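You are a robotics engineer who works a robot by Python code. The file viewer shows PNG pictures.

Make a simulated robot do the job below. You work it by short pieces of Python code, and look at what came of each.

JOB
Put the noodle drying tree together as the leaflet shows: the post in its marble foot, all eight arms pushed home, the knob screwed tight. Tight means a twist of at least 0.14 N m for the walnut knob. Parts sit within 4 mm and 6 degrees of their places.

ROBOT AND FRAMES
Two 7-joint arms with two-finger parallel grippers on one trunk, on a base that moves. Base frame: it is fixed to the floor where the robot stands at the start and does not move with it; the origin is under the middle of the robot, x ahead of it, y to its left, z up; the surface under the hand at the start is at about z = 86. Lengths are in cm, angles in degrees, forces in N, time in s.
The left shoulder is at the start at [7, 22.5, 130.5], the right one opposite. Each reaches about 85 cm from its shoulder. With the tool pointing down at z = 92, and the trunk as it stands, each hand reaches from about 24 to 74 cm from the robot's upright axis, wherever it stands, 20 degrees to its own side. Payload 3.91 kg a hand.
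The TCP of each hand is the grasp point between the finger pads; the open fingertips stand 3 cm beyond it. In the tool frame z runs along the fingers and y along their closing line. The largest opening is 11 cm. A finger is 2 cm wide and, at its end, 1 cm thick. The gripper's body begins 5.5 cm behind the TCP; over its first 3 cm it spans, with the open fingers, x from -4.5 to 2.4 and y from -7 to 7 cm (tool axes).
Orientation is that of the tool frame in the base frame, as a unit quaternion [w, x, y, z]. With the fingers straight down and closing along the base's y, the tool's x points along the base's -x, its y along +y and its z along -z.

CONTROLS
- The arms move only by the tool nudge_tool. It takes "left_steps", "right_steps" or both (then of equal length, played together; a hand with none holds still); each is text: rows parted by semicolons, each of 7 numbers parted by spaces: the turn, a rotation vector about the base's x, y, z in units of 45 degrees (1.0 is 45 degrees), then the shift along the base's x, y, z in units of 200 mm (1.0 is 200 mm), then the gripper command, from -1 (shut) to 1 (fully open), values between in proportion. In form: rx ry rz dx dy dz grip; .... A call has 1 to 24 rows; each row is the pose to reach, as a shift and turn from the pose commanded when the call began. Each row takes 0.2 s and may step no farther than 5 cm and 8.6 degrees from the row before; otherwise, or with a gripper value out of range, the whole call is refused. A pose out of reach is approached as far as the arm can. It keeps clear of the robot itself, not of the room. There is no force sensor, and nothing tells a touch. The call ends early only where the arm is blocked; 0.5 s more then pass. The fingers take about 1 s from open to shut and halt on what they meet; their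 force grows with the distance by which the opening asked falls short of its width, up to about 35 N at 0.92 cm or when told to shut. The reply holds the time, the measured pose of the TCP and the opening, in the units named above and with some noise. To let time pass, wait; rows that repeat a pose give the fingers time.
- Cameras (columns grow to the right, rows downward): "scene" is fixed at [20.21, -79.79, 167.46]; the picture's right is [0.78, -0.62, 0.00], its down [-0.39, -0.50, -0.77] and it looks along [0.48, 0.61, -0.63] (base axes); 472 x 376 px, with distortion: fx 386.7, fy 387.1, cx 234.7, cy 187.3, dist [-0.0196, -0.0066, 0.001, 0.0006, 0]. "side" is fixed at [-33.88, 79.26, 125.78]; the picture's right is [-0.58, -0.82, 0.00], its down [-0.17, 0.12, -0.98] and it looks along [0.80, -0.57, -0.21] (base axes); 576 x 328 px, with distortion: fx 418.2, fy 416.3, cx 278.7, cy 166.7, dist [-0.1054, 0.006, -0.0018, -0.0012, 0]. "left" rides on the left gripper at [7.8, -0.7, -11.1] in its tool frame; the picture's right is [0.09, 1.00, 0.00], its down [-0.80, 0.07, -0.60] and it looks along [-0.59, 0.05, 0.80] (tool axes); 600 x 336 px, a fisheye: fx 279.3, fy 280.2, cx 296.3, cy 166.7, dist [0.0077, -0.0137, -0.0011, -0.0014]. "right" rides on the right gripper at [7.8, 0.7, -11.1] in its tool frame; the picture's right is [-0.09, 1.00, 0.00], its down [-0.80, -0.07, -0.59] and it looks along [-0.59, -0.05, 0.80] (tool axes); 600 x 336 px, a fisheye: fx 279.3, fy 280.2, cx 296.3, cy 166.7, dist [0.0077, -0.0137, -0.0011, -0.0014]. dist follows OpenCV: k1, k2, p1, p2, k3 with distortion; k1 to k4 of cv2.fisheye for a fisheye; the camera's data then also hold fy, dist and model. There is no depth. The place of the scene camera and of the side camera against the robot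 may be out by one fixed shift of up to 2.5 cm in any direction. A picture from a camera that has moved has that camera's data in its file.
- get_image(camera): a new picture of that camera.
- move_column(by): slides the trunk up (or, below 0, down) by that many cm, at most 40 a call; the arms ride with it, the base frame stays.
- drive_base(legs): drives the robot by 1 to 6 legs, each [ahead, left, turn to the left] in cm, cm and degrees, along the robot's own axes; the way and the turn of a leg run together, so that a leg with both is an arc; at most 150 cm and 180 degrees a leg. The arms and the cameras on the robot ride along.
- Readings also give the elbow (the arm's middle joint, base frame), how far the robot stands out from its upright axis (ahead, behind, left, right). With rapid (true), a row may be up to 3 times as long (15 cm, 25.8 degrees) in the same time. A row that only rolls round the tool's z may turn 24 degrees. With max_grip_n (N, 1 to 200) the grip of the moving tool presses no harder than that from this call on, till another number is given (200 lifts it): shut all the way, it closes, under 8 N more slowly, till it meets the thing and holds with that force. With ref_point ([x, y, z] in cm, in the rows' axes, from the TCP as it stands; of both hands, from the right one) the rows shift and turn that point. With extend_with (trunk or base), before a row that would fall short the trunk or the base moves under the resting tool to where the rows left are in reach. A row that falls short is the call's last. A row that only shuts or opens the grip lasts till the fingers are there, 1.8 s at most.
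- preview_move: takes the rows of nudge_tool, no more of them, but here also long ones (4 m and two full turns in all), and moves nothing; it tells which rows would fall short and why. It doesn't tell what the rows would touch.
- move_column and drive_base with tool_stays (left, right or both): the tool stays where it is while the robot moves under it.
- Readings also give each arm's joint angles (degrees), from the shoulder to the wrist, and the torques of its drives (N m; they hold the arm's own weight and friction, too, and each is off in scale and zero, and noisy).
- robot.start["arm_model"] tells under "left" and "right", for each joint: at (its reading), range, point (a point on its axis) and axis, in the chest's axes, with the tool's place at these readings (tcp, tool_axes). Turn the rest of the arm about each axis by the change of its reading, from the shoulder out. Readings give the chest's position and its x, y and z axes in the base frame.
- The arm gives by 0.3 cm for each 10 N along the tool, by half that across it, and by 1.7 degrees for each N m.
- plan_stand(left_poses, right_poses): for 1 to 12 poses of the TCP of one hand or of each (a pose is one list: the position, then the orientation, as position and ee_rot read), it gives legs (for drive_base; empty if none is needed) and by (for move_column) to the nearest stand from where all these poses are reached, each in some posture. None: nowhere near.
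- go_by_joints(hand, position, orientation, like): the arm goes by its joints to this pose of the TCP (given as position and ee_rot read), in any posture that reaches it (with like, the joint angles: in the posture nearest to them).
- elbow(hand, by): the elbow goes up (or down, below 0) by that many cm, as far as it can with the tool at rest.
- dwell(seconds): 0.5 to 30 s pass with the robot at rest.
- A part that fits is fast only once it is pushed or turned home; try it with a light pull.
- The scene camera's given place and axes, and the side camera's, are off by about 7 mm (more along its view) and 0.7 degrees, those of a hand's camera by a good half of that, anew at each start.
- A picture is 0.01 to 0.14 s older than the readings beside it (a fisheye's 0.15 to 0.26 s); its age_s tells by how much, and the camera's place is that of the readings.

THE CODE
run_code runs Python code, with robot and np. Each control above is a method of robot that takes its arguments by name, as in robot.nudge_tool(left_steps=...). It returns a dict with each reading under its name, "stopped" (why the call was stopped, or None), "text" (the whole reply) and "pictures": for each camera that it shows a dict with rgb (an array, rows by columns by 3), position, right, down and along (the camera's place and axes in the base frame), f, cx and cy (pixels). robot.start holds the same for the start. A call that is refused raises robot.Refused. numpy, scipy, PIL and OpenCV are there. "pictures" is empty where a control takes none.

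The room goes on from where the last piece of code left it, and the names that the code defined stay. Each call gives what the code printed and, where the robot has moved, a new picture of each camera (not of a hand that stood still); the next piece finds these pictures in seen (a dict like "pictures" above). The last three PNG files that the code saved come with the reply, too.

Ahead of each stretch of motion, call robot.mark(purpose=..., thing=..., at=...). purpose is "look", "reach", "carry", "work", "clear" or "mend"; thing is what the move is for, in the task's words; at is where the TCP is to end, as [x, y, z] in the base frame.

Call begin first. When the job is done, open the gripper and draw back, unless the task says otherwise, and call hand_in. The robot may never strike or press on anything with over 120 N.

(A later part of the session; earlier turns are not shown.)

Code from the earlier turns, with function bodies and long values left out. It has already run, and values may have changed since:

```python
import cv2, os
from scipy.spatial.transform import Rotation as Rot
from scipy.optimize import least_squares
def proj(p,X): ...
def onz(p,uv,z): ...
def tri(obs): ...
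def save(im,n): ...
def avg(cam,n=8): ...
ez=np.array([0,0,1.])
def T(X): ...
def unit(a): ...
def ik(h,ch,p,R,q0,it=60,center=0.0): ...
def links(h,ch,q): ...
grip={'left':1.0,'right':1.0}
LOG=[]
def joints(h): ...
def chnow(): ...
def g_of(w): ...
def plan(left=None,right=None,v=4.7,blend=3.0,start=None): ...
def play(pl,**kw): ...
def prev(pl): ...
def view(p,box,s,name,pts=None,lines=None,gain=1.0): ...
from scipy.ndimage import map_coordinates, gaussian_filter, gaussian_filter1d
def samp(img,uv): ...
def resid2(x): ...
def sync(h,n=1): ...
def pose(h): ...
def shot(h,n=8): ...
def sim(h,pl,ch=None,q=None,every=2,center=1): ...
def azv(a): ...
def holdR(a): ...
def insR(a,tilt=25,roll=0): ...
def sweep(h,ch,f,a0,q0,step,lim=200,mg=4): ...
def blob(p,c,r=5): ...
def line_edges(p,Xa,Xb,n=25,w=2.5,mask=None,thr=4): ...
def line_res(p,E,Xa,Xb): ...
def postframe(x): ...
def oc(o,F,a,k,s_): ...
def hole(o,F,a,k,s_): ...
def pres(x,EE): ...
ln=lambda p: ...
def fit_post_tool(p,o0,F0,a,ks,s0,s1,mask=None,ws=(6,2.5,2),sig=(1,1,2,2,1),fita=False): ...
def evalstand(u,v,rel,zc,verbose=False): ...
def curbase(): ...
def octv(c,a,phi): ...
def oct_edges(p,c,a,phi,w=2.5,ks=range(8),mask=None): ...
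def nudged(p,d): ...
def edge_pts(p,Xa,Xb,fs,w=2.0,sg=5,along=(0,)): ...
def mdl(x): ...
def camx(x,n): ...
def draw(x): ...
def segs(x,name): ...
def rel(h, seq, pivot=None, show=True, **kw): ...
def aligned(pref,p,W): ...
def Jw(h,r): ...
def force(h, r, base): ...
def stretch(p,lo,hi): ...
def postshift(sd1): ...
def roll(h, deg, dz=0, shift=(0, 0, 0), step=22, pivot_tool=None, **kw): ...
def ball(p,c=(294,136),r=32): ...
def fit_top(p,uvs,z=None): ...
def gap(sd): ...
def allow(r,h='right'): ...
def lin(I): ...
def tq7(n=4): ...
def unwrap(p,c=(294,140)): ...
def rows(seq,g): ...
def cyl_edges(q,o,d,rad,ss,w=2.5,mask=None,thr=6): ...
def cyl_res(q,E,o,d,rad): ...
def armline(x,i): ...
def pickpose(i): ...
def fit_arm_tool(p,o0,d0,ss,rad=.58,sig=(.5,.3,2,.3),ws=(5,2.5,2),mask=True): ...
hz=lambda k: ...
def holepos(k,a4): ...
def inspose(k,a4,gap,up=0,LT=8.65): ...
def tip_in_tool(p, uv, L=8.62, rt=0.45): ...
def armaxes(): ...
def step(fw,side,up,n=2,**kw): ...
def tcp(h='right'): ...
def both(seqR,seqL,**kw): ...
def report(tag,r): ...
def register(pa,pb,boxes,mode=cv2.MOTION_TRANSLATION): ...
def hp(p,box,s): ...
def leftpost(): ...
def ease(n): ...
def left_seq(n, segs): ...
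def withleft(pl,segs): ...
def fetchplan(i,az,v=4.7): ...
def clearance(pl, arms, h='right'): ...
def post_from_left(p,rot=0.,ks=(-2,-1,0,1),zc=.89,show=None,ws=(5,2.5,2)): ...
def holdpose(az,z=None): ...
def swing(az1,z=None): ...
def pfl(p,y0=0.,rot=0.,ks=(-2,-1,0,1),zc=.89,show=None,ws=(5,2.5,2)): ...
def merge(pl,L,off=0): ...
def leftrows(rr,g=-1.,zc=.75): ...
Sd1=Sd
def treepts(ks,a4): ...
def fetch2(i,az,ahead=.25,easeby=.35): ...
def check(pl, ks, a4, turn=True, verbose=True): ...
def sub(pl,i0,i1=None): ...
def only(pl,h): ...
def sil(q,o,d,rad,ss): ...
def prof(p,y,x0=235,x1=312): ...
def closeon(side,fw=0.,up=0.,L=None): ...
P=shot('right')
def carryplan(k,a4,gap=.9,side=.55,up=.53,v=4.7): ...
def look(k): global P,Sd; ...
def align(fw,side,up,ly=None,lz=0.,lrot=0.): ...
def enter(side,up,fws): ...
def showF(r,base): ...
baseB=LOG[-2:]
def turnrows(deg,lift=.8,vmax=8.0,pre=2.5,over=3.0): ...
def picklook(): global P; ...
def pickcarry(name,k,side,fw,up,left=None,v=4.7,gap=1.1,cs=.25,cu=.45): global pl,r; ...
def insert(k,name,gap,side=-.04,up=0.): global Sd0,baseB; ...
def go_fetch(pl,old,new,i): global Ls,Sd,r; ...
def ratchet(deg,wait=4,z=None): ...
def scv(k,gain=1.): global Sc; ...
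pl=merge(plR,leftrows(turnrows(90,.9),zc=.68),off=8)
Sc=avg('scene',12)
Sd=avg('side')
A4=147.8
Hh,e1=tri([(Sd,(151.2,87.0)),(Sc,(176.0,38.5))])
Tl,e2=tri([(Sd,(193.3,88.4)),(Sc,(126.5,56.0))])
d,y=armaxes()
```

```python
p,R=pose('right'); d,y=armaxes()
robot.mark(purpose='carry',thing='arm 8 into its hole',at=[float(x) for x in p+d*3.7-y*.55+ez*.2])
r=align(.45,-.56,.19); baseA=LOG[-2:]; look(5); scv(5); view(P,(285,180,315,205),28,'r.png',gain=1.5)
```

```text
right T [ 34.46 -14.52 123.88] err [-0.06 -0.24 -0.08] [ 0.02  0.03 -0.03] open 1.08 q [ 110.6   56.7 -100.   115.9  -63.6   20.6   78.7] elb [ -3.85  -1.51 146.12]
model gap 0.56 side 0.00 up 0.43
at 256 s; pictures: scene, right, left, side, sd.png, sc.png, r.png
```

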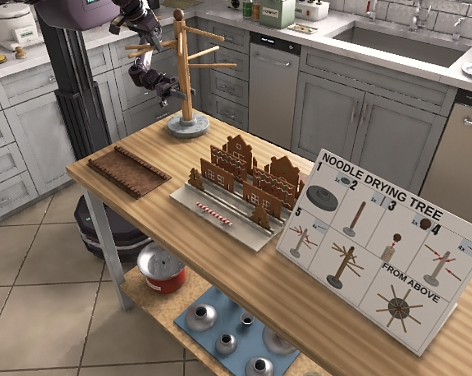

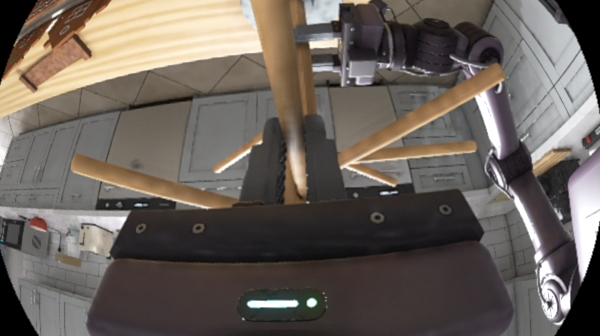

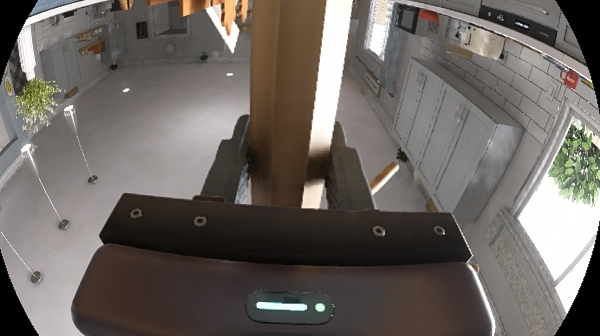

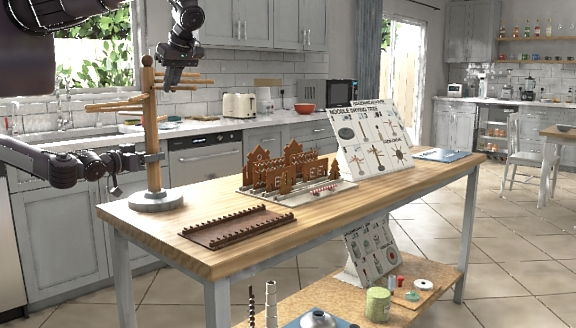

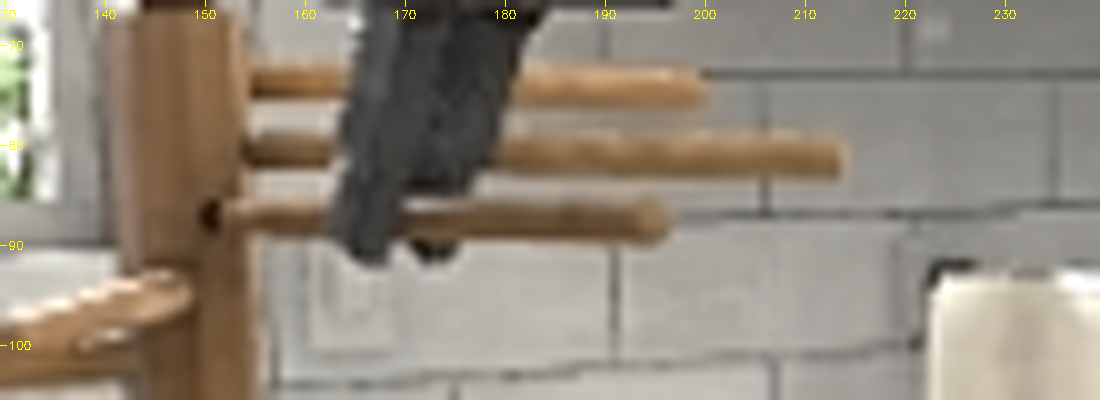

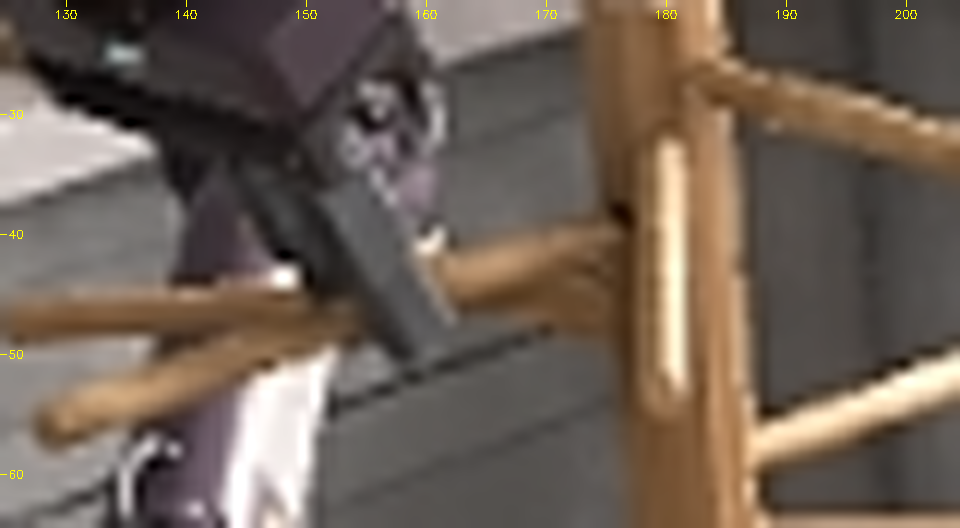

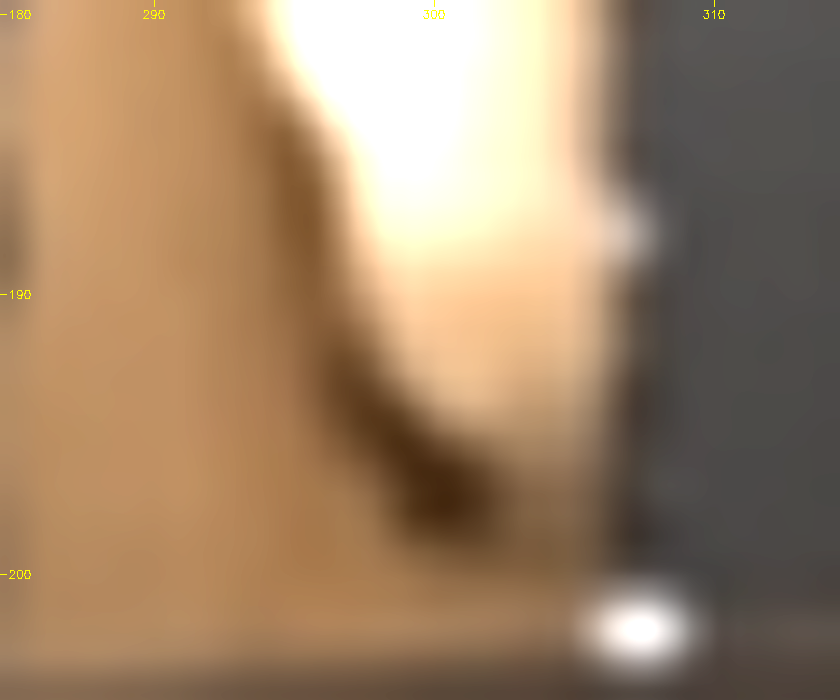

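```python
r=insert(5,'arm 8',.48,side=-.12,up=.02)
```

```text
right moved [ 1.1   0.24 -0.05] [0.06 0.06 0.12] asked [1.27 0.17 0.02] pos [78.88, 35.26, 123.95] open 1.08 tq [14.47, 0.14, 8.97, -2.57, 1.28, -0.03, -0.03] None
F fw,side,up -1.1 0.3 2.4 [-0.08 -0.16 -0.01]
knob [-0.07  0.13]
right moved [2.44 0.44 0.18] [-0.1  -0.04 -0.13] asked [2.53 0.58 0.  ] pos [81.29, 35.81, 123.94] open 1.08 tq [15.22, -0.16, 8.57, -2.71, 1.4, -0.15, 0.01] None
F fw,side,up 0.6 -0.2 1.0 [-0.09  0.03 -0.08]
model gap -3.04 side -0.13 up 0.44
knob [-0.12 -0.1 ]
at 258 s; pictures: scene, right, left, side, r.png, sd.png, sc.png
```

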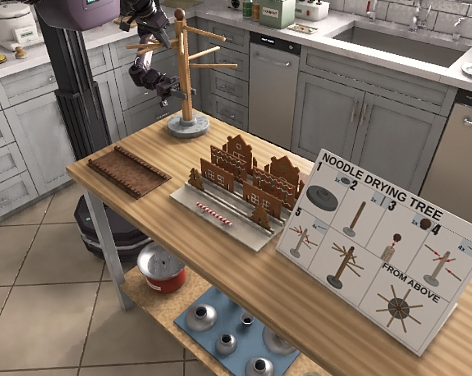

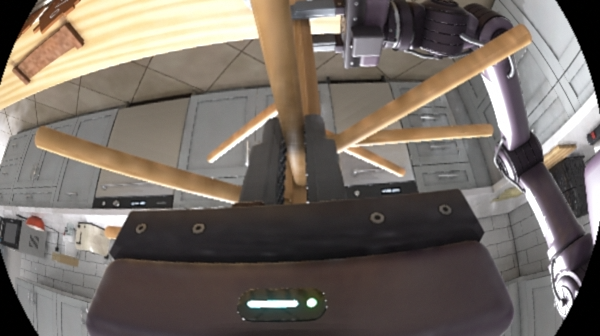

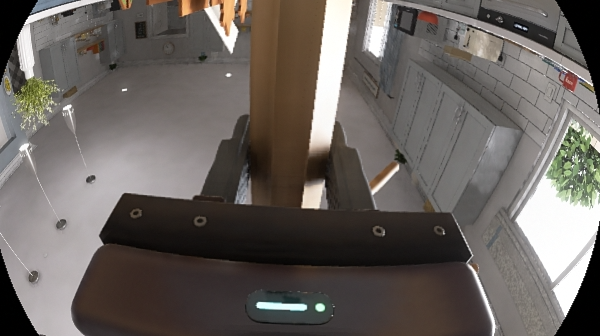

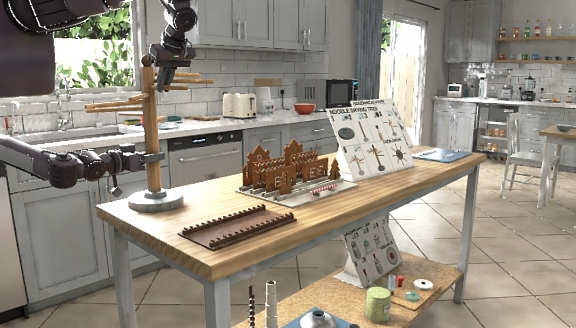

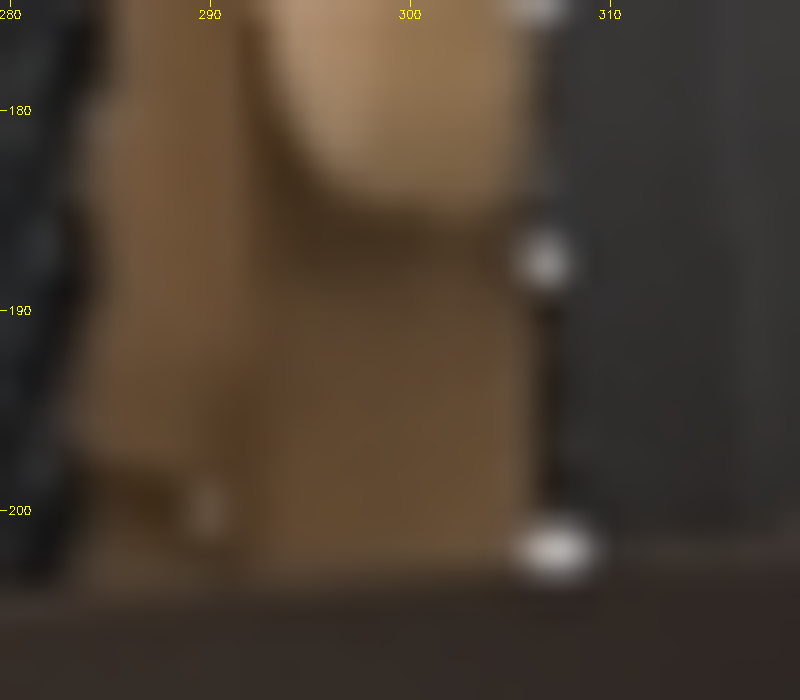

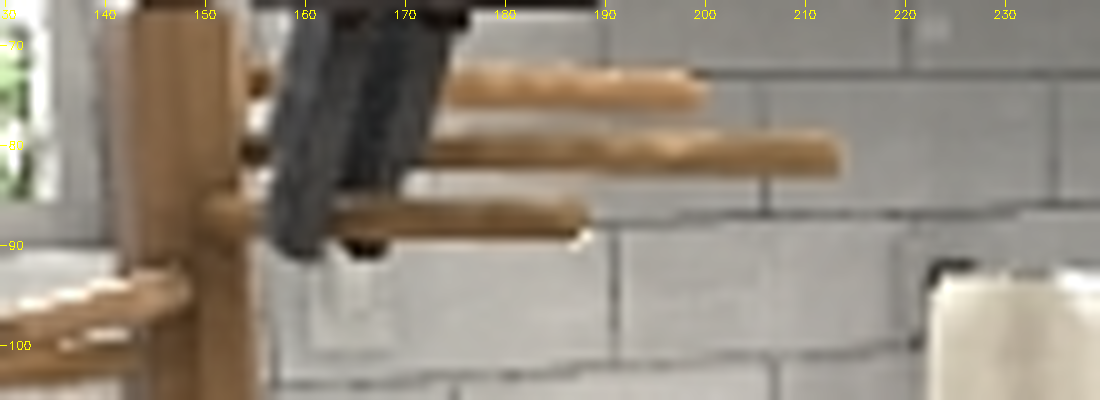

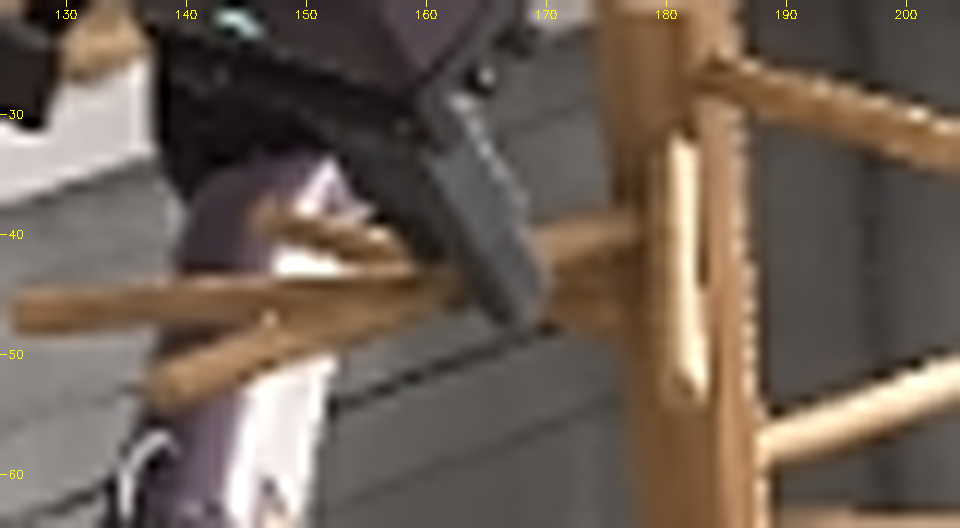

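```python
Sc0=Sc; r=enter(0,0,[.4]); showF(r,baseB); look(5); scv(5); print('knob scene',register(Sc0,Sc,[(172,6,188,22)])[:,2],'tail scene',register(Sc0,Sc,[(135,48,146,57)])[:,2])
```

```text
right moved [ 0.23  0.05 -0.08] [0.1  0.14 0.27] asked [0.39 0.09 0.  ] pos [81.61, 35.73, 123.89] open 1.08 tq [14.83, -1.82, 9.41, -3.45, 2.25, -0.35, 0.0] None
F fw,side,up 5.9 -2.9 0.1 [0.04 0.32 0.03]
model gap -3.30 side -0.18 up 0.35
knob scene [ 0.61 -0.07] tail scene [ 0.2 -0.3]
at 259 s; pictures: scene, left, side, r.png, sd.png, sc.png
```

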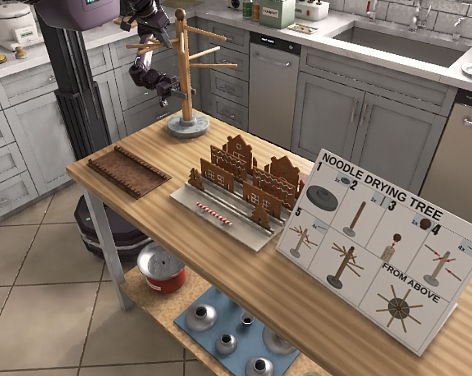

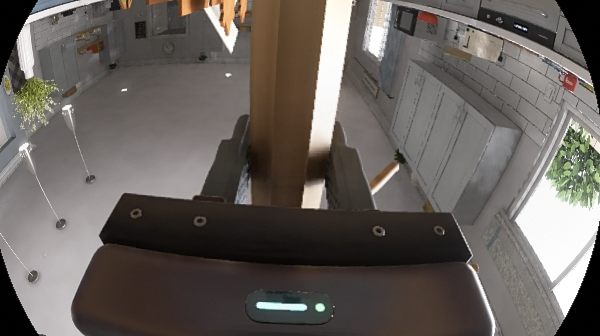

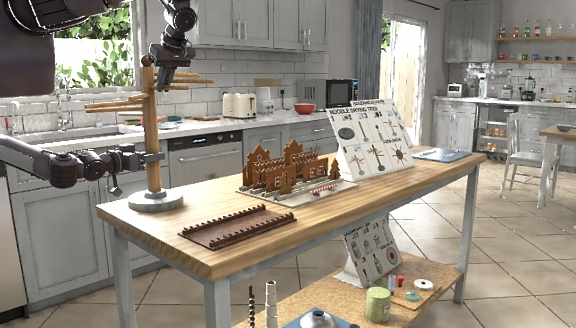

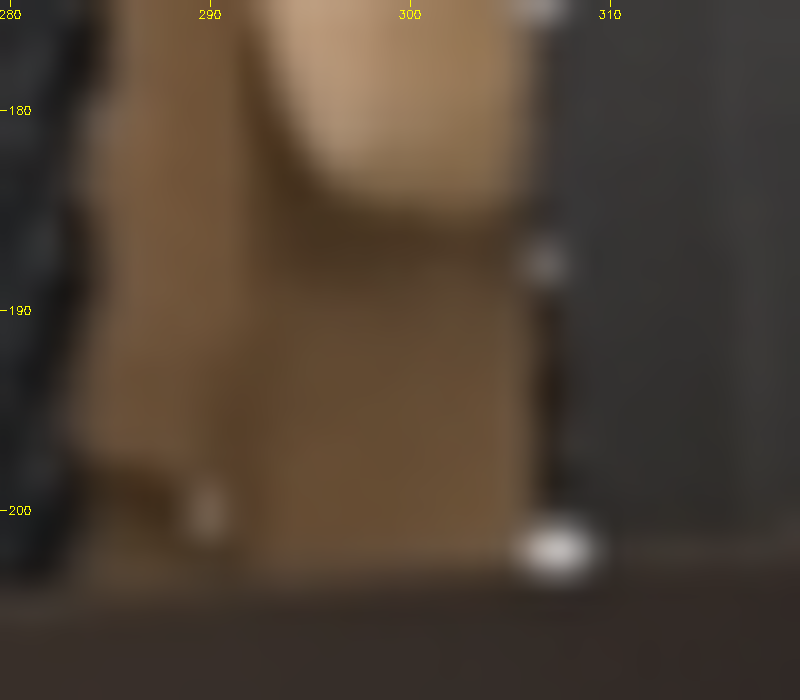

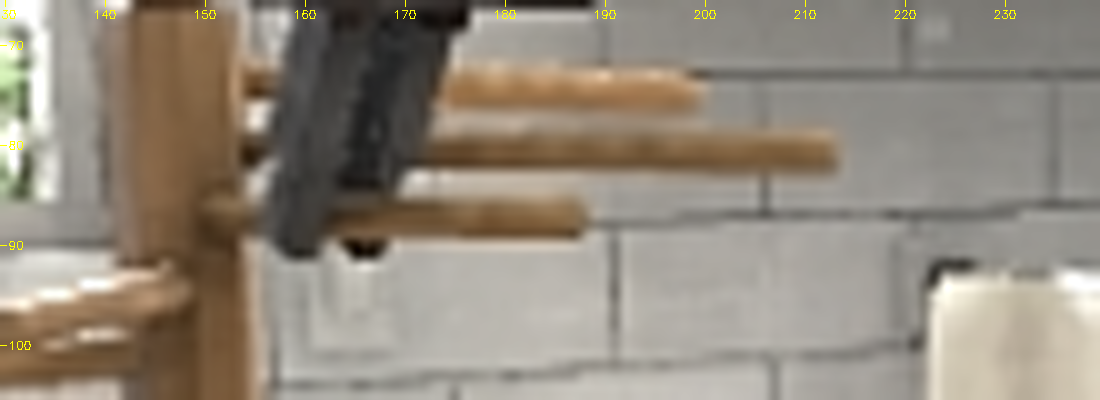

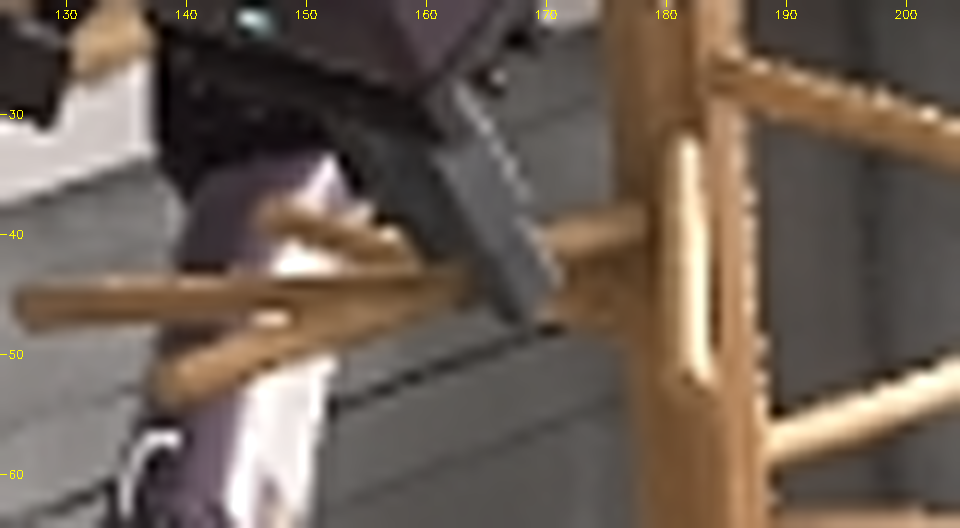

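```python
done=list(range(8))
p,R=pose('right'); p=tcp('right'); d,y=armaxes(); ps=p+d*.2; p1=ps-d*.65; g_=g_of(2.7)
g0=grip['right']; grip['right']=g_
s0,seq=plan(right=[(p1-R[:,2]*2+ez*2.5,R,g_),(p1-d*14+ez*5,R,g_of(5)),(p1-d*27+ez*4-y*3,R,1.)],blend=2.0,start={'right':(p1,R)}); grip['right']=g0
plR=({'right':(ps,R)},{'right':[(p1,R,-1.),(p1,R,g_)]+seq['right']})
o=check(plR,done,A4,verbose=True); pv=prev(plR)
if 'every row is in reach' in pv['text'] and o[2:,2].min()>1:
    robot.mark(purpose='clear',thing='arm 8',at=[float(x) for x in plR[1]['right'][-1][0]])
    r=play(plR)
    Sc=avg('scene',16); Sd=avg('side',16); view(Sc,(115,0,250,145),7,'sc.png'); view(Sd,(70,45,230,135),7,'sd.png')
```

```text
row a4 handgap  Rlinks e  Llinks e
[[  0.  147.8  -0.2  14.2   0. ]
 [  1.  147.8   0.5  14.2   0. ]
 [  2.  147.8   1.4  16.6   0. ]
 [  3.  147.8   3.3  18.7   0. ]
 [  4.  147.8   3.6  19.5   0. ]
 [  5.  147.8   4.6  21.2   0. ]
 [  6.  147.8   6.7  23.3   0. ]
 [  7.  147.8  10.   25.9   0. ]
 [  8.  147.8  13.1  28.3   0. ]
 [  9.  147.8  14.7  29.6   0. ]]
{'left': array([  6.,  17., -69.,  88.,  55.,  -1.,  20.]), 'right': array([ 147.,   75., -135.,   99.,  -83.,   37.,   37.])}
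10 rows; every row is in reach
right T [ 10.89 -18.66 127.74] err [-0.18  0.   -0.17] [-0.13 -0.26 -0.2 ] open 10.99 q [ 148.8   77.  -135.2  100.1  -84.    36.5   36.5] elb [-11.8    8.43 146.29]
at 262 s; pictures: scene, right, left, side, sc.png, sd.png
```

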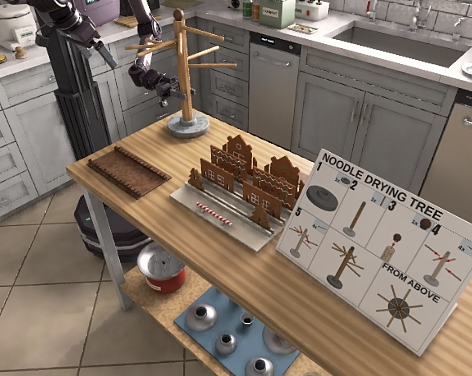

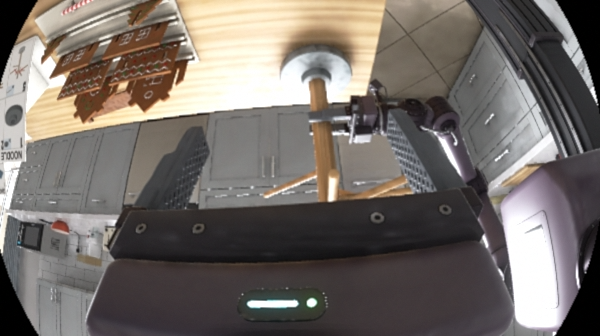

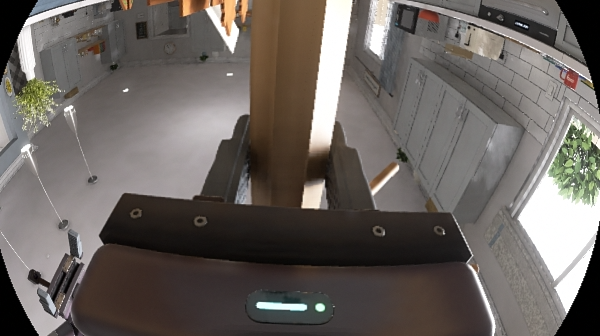

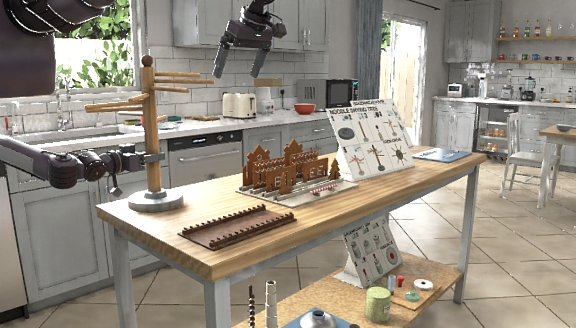

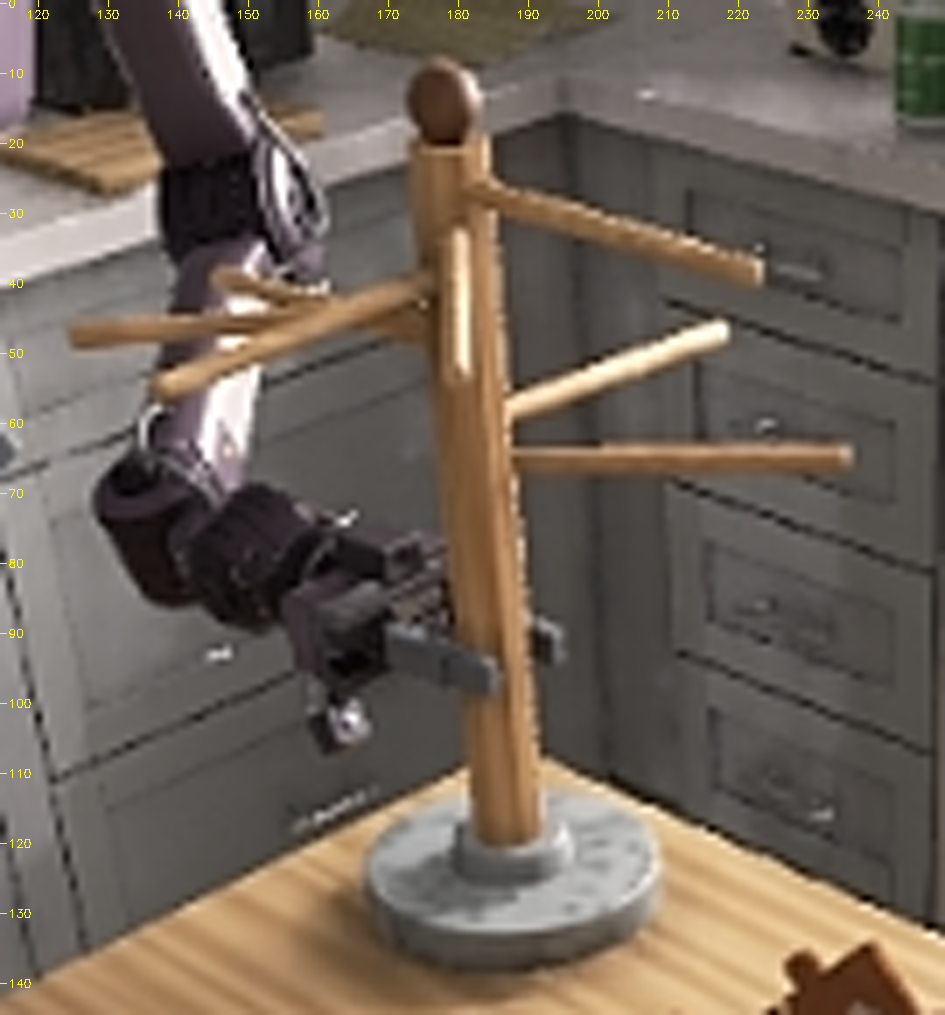

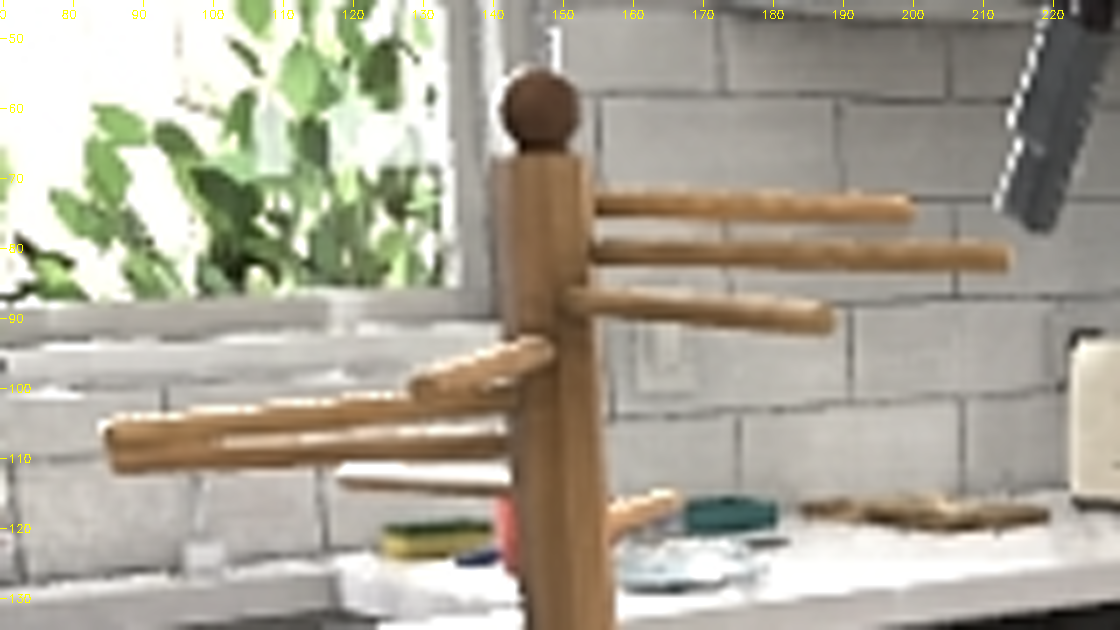

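```python
obs={7:((223.3,38.2),(199.8,74.6)),6:((180.3,52.7),(213.6,81.5)),5:((137.7,54.6),(186.7,90.3)),4:((124.9,47.5),(130.3,99.9)),3:((145.8,38.9),(85.7,107.0)),2:(None,(85.4,110.5)),1:((218,46.6),(118.4,113.2)),0:((236.2,64.6),(165.8,115.8))}
Kn,e=tri([(Sc,(178.0,14.0)),(Sd,(146.7,60.3))]); Bs,e2=tri([(Sc,(187.5,118.3)),(Sd,(154.3,189.5))]); print(Kn,e,Bs,e2)
ax=unit(Kn-Bs); print('lean',np.degrees(np.arccos(ax[2])))
for k,(a,b) in obs.items():
    if a is None: continue
    X,e=tri([(Sc,a),(Sd,b)]); h=(X-Bs)@ax; rr_=X-Bs-ax*h; print(k,e,'radius %.2f  h-2k %.2f  az-45k %.1f'%(np.linalg.norm(rr_),h-2*k,(np.degrees(np.arctan2(rr_[1],rr_[0]))-45*(k-4))%360))
ims=[]
for k in (7,6,5,4,3,1,0):
    a=obs[k][0]; x,y_=int(a[0]),int(a[1]); ims.append(view(Sc,(x-7,y_-7,x+8,y_+8),10,None,pts=[a]))
ims2=[]
for k in (7,6,5,4,3,1,0):
    a=obs[k][1]; x,y_=int(a[0]),int(a[1]); ims2.append(view(Sd,(x-7,y_-7,x+8,y_+8),10,None,pts=[a]))
save(np.vstack([np.hstack(ims),np.hstack(ims2)]),'ends.png')
view(Sd,(130,62,170,125),14,'sd.png'); view(Sc,(165,18,200,72),16,'sc.png')
```

```text
[ 90.17  38.63 130.84] [0.03, 0.03] [90.38 38.59 91.38] [0.01, 0.01]
lean 0.31238388993366883
7 [0.1, 0.1] radius 19.51  h-2k 21.25  az-45k 148.4
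6 [0.18, 0.18] radius 19.41  h-2k 21.27  az-45k 148.4
5 [0.17, 0.17] radius 19.09  h-2k 21.20  az-45k 148.0
4 [0.12, 0.12] radius 19.33  h-2k 21.09  az-45k 148.2
3 [0.19, 0.19] radius 19.29  h-2k 21.07  az-45k 146.7
1 [0.17, 0.17] radius 19.77  h-2k 20.86  az-45k 147.8
0 [0.09, 0.09] radius 19.49  h-2k 21.22  az-45k 145.7
at 262 s; pictures: ends.png, sd.png, sc.png
```

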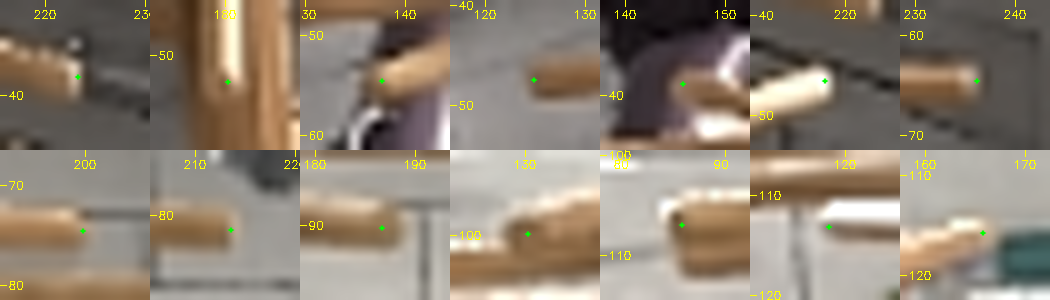

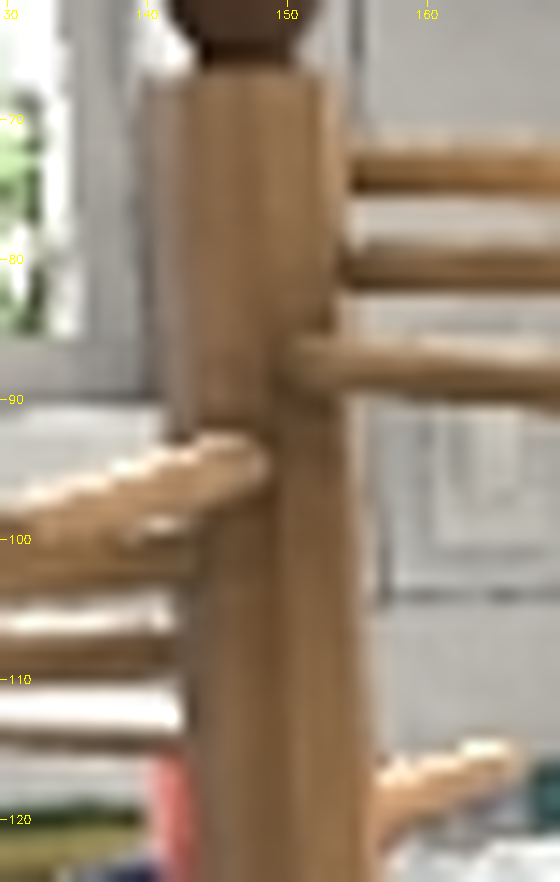

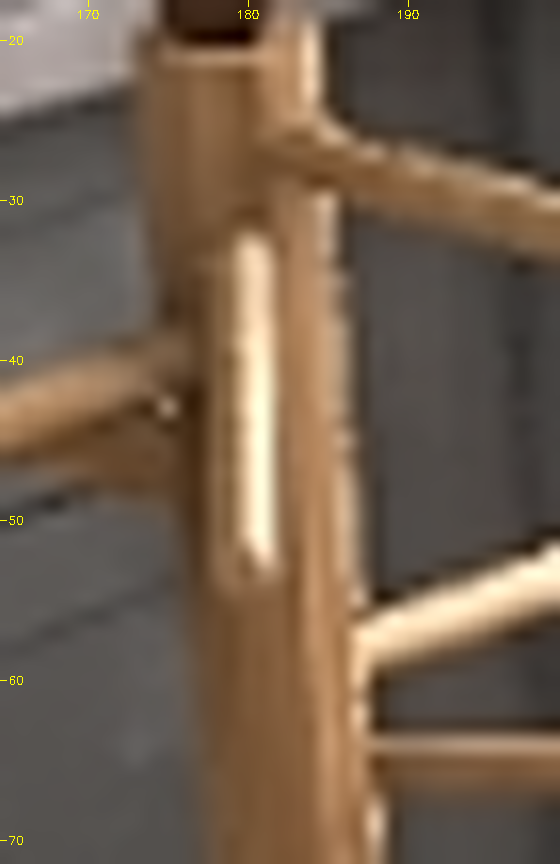

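```python
def treem(x):
    c=np.r_[x[0],x[1],x[2]]; F=Rot.from_rotvec(np.radians([x[3],x[4],0])).as_matrix()
    return c,F
def armpt(x,k,t):
    c,F=treem(x); return c+F@(azv(x[5]+45*(k-4))*t+ez*2*(k-3.5))
def endsil(p,x,k,L):
    # extreme point of the end's rim along the arm's direction in the picture
    X=armpt(x,k,L); dd=unit(X-armpt(x,k,0)); u1=np.cross(ez,dd); th=np.linspace(0,2*np.pi,36)
    ring=proj(p,X+.58*(np.cos(th)[:,None]*u1+np.sin(th)[:,None]*ez)); c2=proj(p,[X,X+dd]); e=c2[1]-c2[0]
    return c2[0],unit(e),np.linalg.norm(e),((ring-c2[0])@unit(e)).max(),ring
def fo(x):
    r_=[]
    for k,(a,b) in obs.items():
        for p_,uv in ((Sc,a),(Sd,b)):
            if uv is not None: r_+=list(proj(p_,[armpt(x,k,x[6])])[0]-uv)
    return np.array(r_)
x=least_squares(fo,[90.3,38.6,119.5,0,0,148,19.3],loss='soft_l1').x; print(x)
ims=[]
for nm,p_ in (('scene',Sc),('side',Sd)):
    row=[]
    for k in range(8):
        c2,e,sc_,ext,ring=endsil(p_,x,k,19.35); t=np.arange(-3,3.01,.1); nr=np.array([-e[1],e[0]])
        pr=np.mean([samp(p_['rgb'],c2+e*(ext+t[:,None])+nr*o_) for o_ in (-.5,0,.5)],0); g=np.linalg.norm(gaussian_filter1d(pr,4,axis=0,order=1,mode='nearest'),axis=1); i=g.argmax()
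        print(nm,k,'px/cm %.1f'%sc_,'end beyond 19.35 by %.2f cm'%(t[i]/sc_),'contrast %.0f'%(g[i]*10))
        xx,yy=int(c2[0]),int(c2[1]); row.append(view(p_,(xx-6,yy-6,xx+7,yy+7),11,None,lines=[ring]))
    ims.append(np.hstack(row))
save(np.vstack(ims),'ends.png')
print('knob height vs. seated',register(Sd1,Sd,[(140,52,156,72)])[:,2])
```

```text
[ 90.42  38.53 119.46  -0.56  -0.01 147.78  19.44]
scene 0 px/cm 2.7 end beyond 19.35 by 0.00 cm contrast 86
scene 1 px/cm 1.8 end beyond 19.35 by -0.17 cm contrast 174
scene 2 px/cm 0.8 end beyond 19.35 by -0.12 cm contrast 8
scene 3 px/cm 1.8 end beyond 19.35 by 0.00 cm contrast 66
scene 4 px/cm 2.9 end beyond 19.35 by 0.27 cm contrast 49
scene 5 px/cm 2.6 end beyond 19.35 by 0.50 cm contrast 62
scene 6 px/cm 1.2 end beyond 19.35 by -2.16 cm contrast 64
scene 7 px/cm 2.5 end beyond 19.35 by -0.28 cm contrast 132
side 0 px/cm 0.7 end beyond 19.35 by 1.05 cm contrast 35
side 1 px/cm 1.4 end beyond 19.35 by 1.19 cm contrast 47
side 2 px/cm 3.2 end beyond 19.35 by -0.09 cm contrast 69
side 3 px/cm 3.6 end beyond 19.35 by 0.19 cm contrast 121
side 4 px/cm 1.2 end beyond 19.35 by -0.17 cm contrast 82
side 5 px/cm 2.3 end beyond 19.35 by -0.04 cm contrast 50
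side 6 px/cm 3.4 end beyond 19.35 by 0.09 cm contrast 52
side 7 px/cm 2.4 end beyond 19.35 by -0.21 cm contrast 17
knob height vs. seated [ 0.94 -0.04]
at 262 s; pictures: ends.png
```

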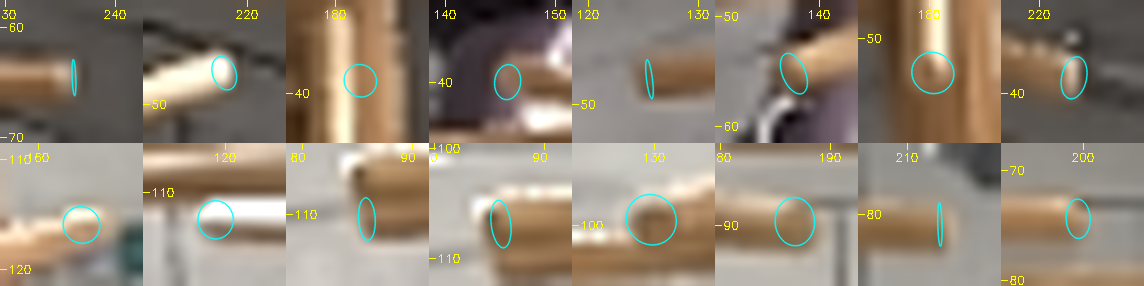

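```python
pL,RL=pose('left'); pL=tcp('left'); c=np.r_[89.35,37.7,pL[2]]; azL=102.8
g0=grip['left']; g_=g_of(7.); grip['left']=g_
s0,seq=plan(left=[(pL-RL[:,2]*7.5,RL,g_),(c+azv(84)*22,holdR(88),1.)],blend=2.0,start={'left':(pL,RL)}); grip['left']=g0
plL=({'left':(pL,RL)},{'left':[(pL,RL,g_)]+seq['left']}); pv=prev(plL); sim('left',plL,every=1)
PC=np.array([89.35,37.7]); print(clearance(plL,[(A4+45*(k-4),hz(k)) for k in range(8)],'left'))
ch=chnow(); q=joints('left'); TP=treepts(range(8),A4)
for p_,R_,gg in plL[1]['left']:
    q,e=ik('left',ch,p_,R_,q,it=25,center=1); Lk=links('left',ch,q); S=np.vstack([np.linspace(Lk[j],Lk[j+1],8) for j in range(6)]); print(round(np.linalg.norm(S[:,None]-TP[None],axis=2).min(),1),end=' ')
```

```text
7 rows; every row is in reach
0 e0.00 [  6  17 -68  88  54  -1  20] elb [ 66.  30. 111.] wr [ 46.   6. 101.] tcp [ 46. -13. 101.]
1 e0.00 [  3  19 -69  91  56   1  18] elb [ 66.  32. 111.] wr [ 46.   8. 101.] tcp [ 46. -11. 101.]
2 e0.00 [ -2  23 -71  97  59   4  16] elb [ 67.  35. 112.] wr [ 46.  13. 101.] tcp [ 46.  -6. 101.]
3 e0.00 [ -6  32 -72 103  58   7  18] elb [ 71.  38. 114.] wr [ 49.  17. 101.] tcp [ 48.  -2. 101.]
4 e0.00 [-10  41 -73 108  57  12  21] elb [ 75.  40. 116.] wr [ 52.  21. 101.] tcp [ 50.   2. 101.]
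5 e0.00 [-12  48 -74 110  57  17  24] elb [ 77.  42. 119.] wr [ 55.  24. 101.] tcp [ 52.   5. 101.]
6 e0.00 [-14  51 -74 111  57  19  26] elb [ 78.  42. 120.] wr [ 57.  26. 101.] tcp [ 53.   7. 101.]
[ 1.4  1.4  3.8  7.5 11.4 12.9 13. ]
16.3 16.3 16.4 17.8 20.4 23.1 24.6
at 262 s; pictures: scene, side
```

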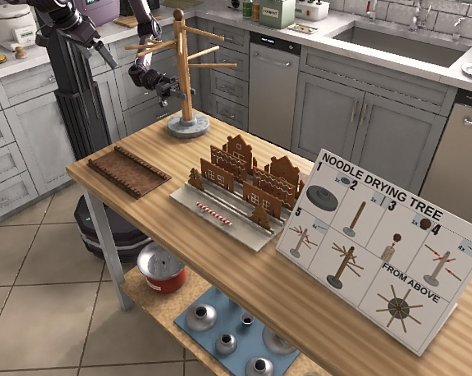

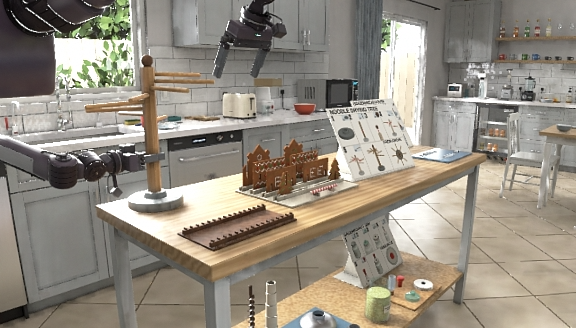

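```python
E=T(onz(Sc,[(0,68),(100,45),(190,24),(300,47)],90.)); print(E)
dmin=min(abs(np.cross(unit(np.r_[(E[2]-E[0])[:2],0]),np.r_[78-E[0][0],42-E[0][1],0])[2]),abs(np.cross(unit(np.r_[(E[3]-E[2])[:2],0]),np.r_[78-E[2][0],42-E[2][1],0])[2])); print('elbow to counter edges',dmin)
if dmin>20:
    robot.mark(purpose='clear',thing='post',at=[float(x) for x in plL[1]['left'][-1][0]])
    Sd5,Sc5=Sd,Sc; r=play(plL)
    Sc=avg('scene',16); Sd=avg('side',16); view(Sc,(115,0,250,145),7,'sc.png'); view(Sd,(70,45,230,220),5,'sd.png')
    print('knob',register(Sd1,Sd,[(140,52,156,72)])[:,2],'foot',register(Sd5,Sd,[(125,195,185,213)])[:,2])
```

```text
[[ 22.36 101.12  90.  ]
 [ 75.68  90.16  90.  ]
 [137.54  79.16  90.  ]
 [148.58   0.14  90.  ]]
elbow to counter edges 47.65304562412276
left T [ 52.77   7.1  101.35] err [ 0.14  0.02 -0.02] [ 0.35 -0.44 -0.11] open 11.01 q [-10.2  52.1 -78.9 111.6  60.4  17.7  25.4] elb [ 79.44  41.34 120.23]
knob [ 1.02 -0.05] foot [0.03 0.03]
at 264 s; pictures: scene, left, side, sc.png, sd.png
```

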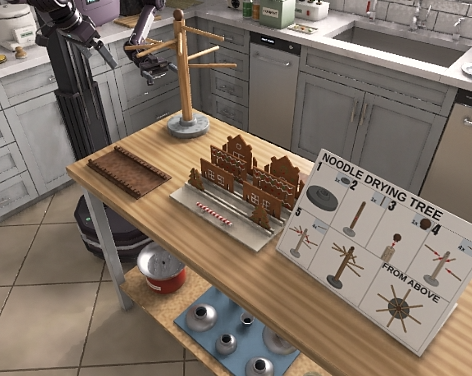

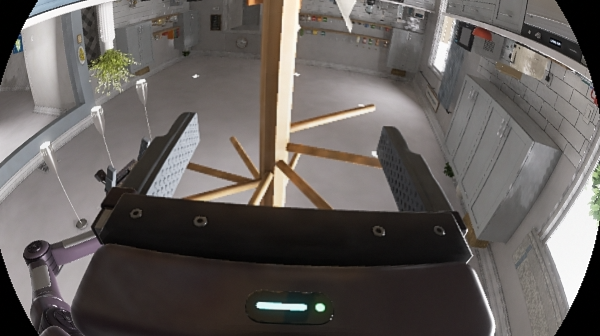

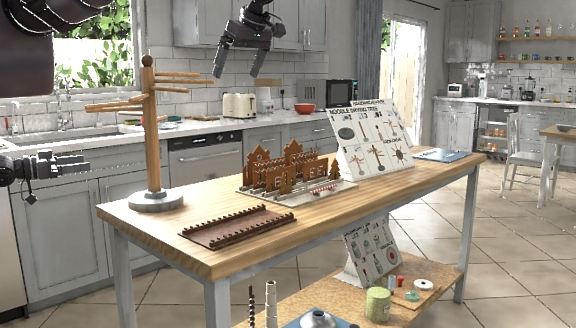

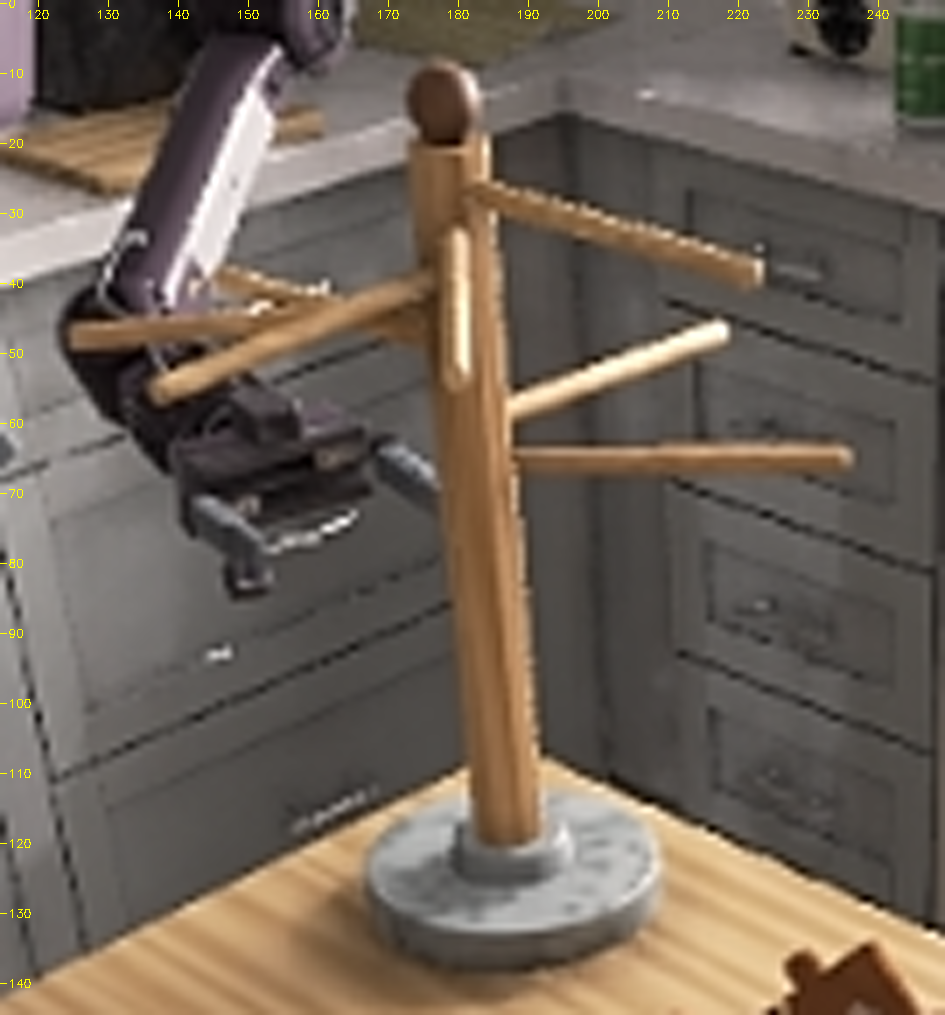

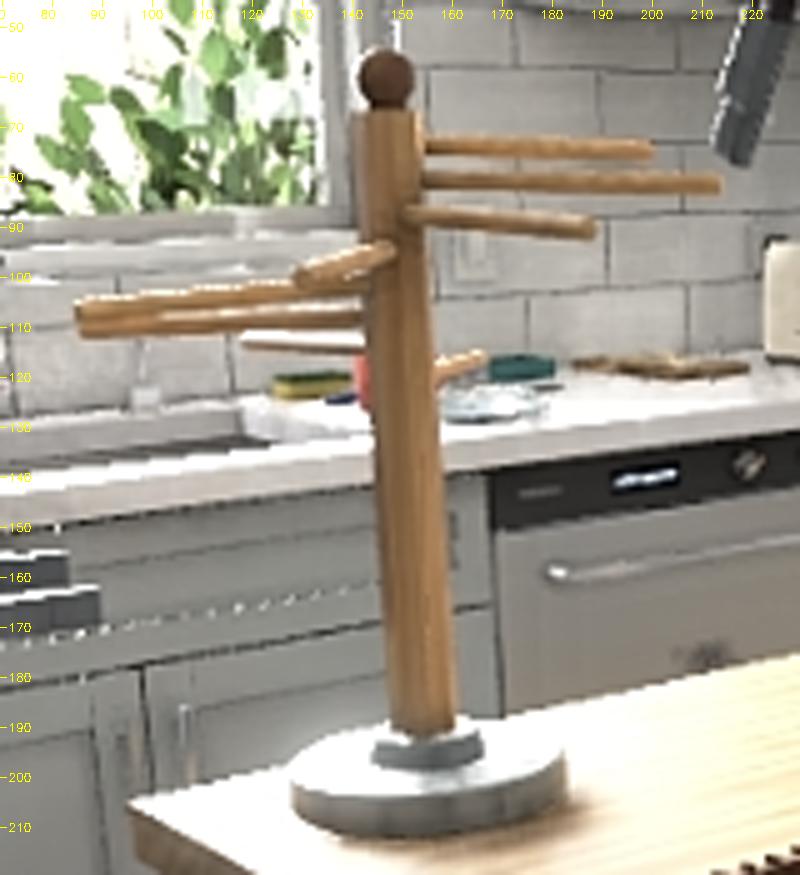

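```python
Ls=shot('left',12); view(Ls,(235,105,335,210),9,'l.png')
S0=robot.start['pictures']['scene']['rgb']
save(np.hstack([cv2.resize(S0,None,fx=1.5,fy=1.5),cv2.resize(Sc['rgb'],None,fx=1.5,fy=1.5)]),'cmp.png')
```

```text
at 264 s; pictures: l.png, cmp.png
```

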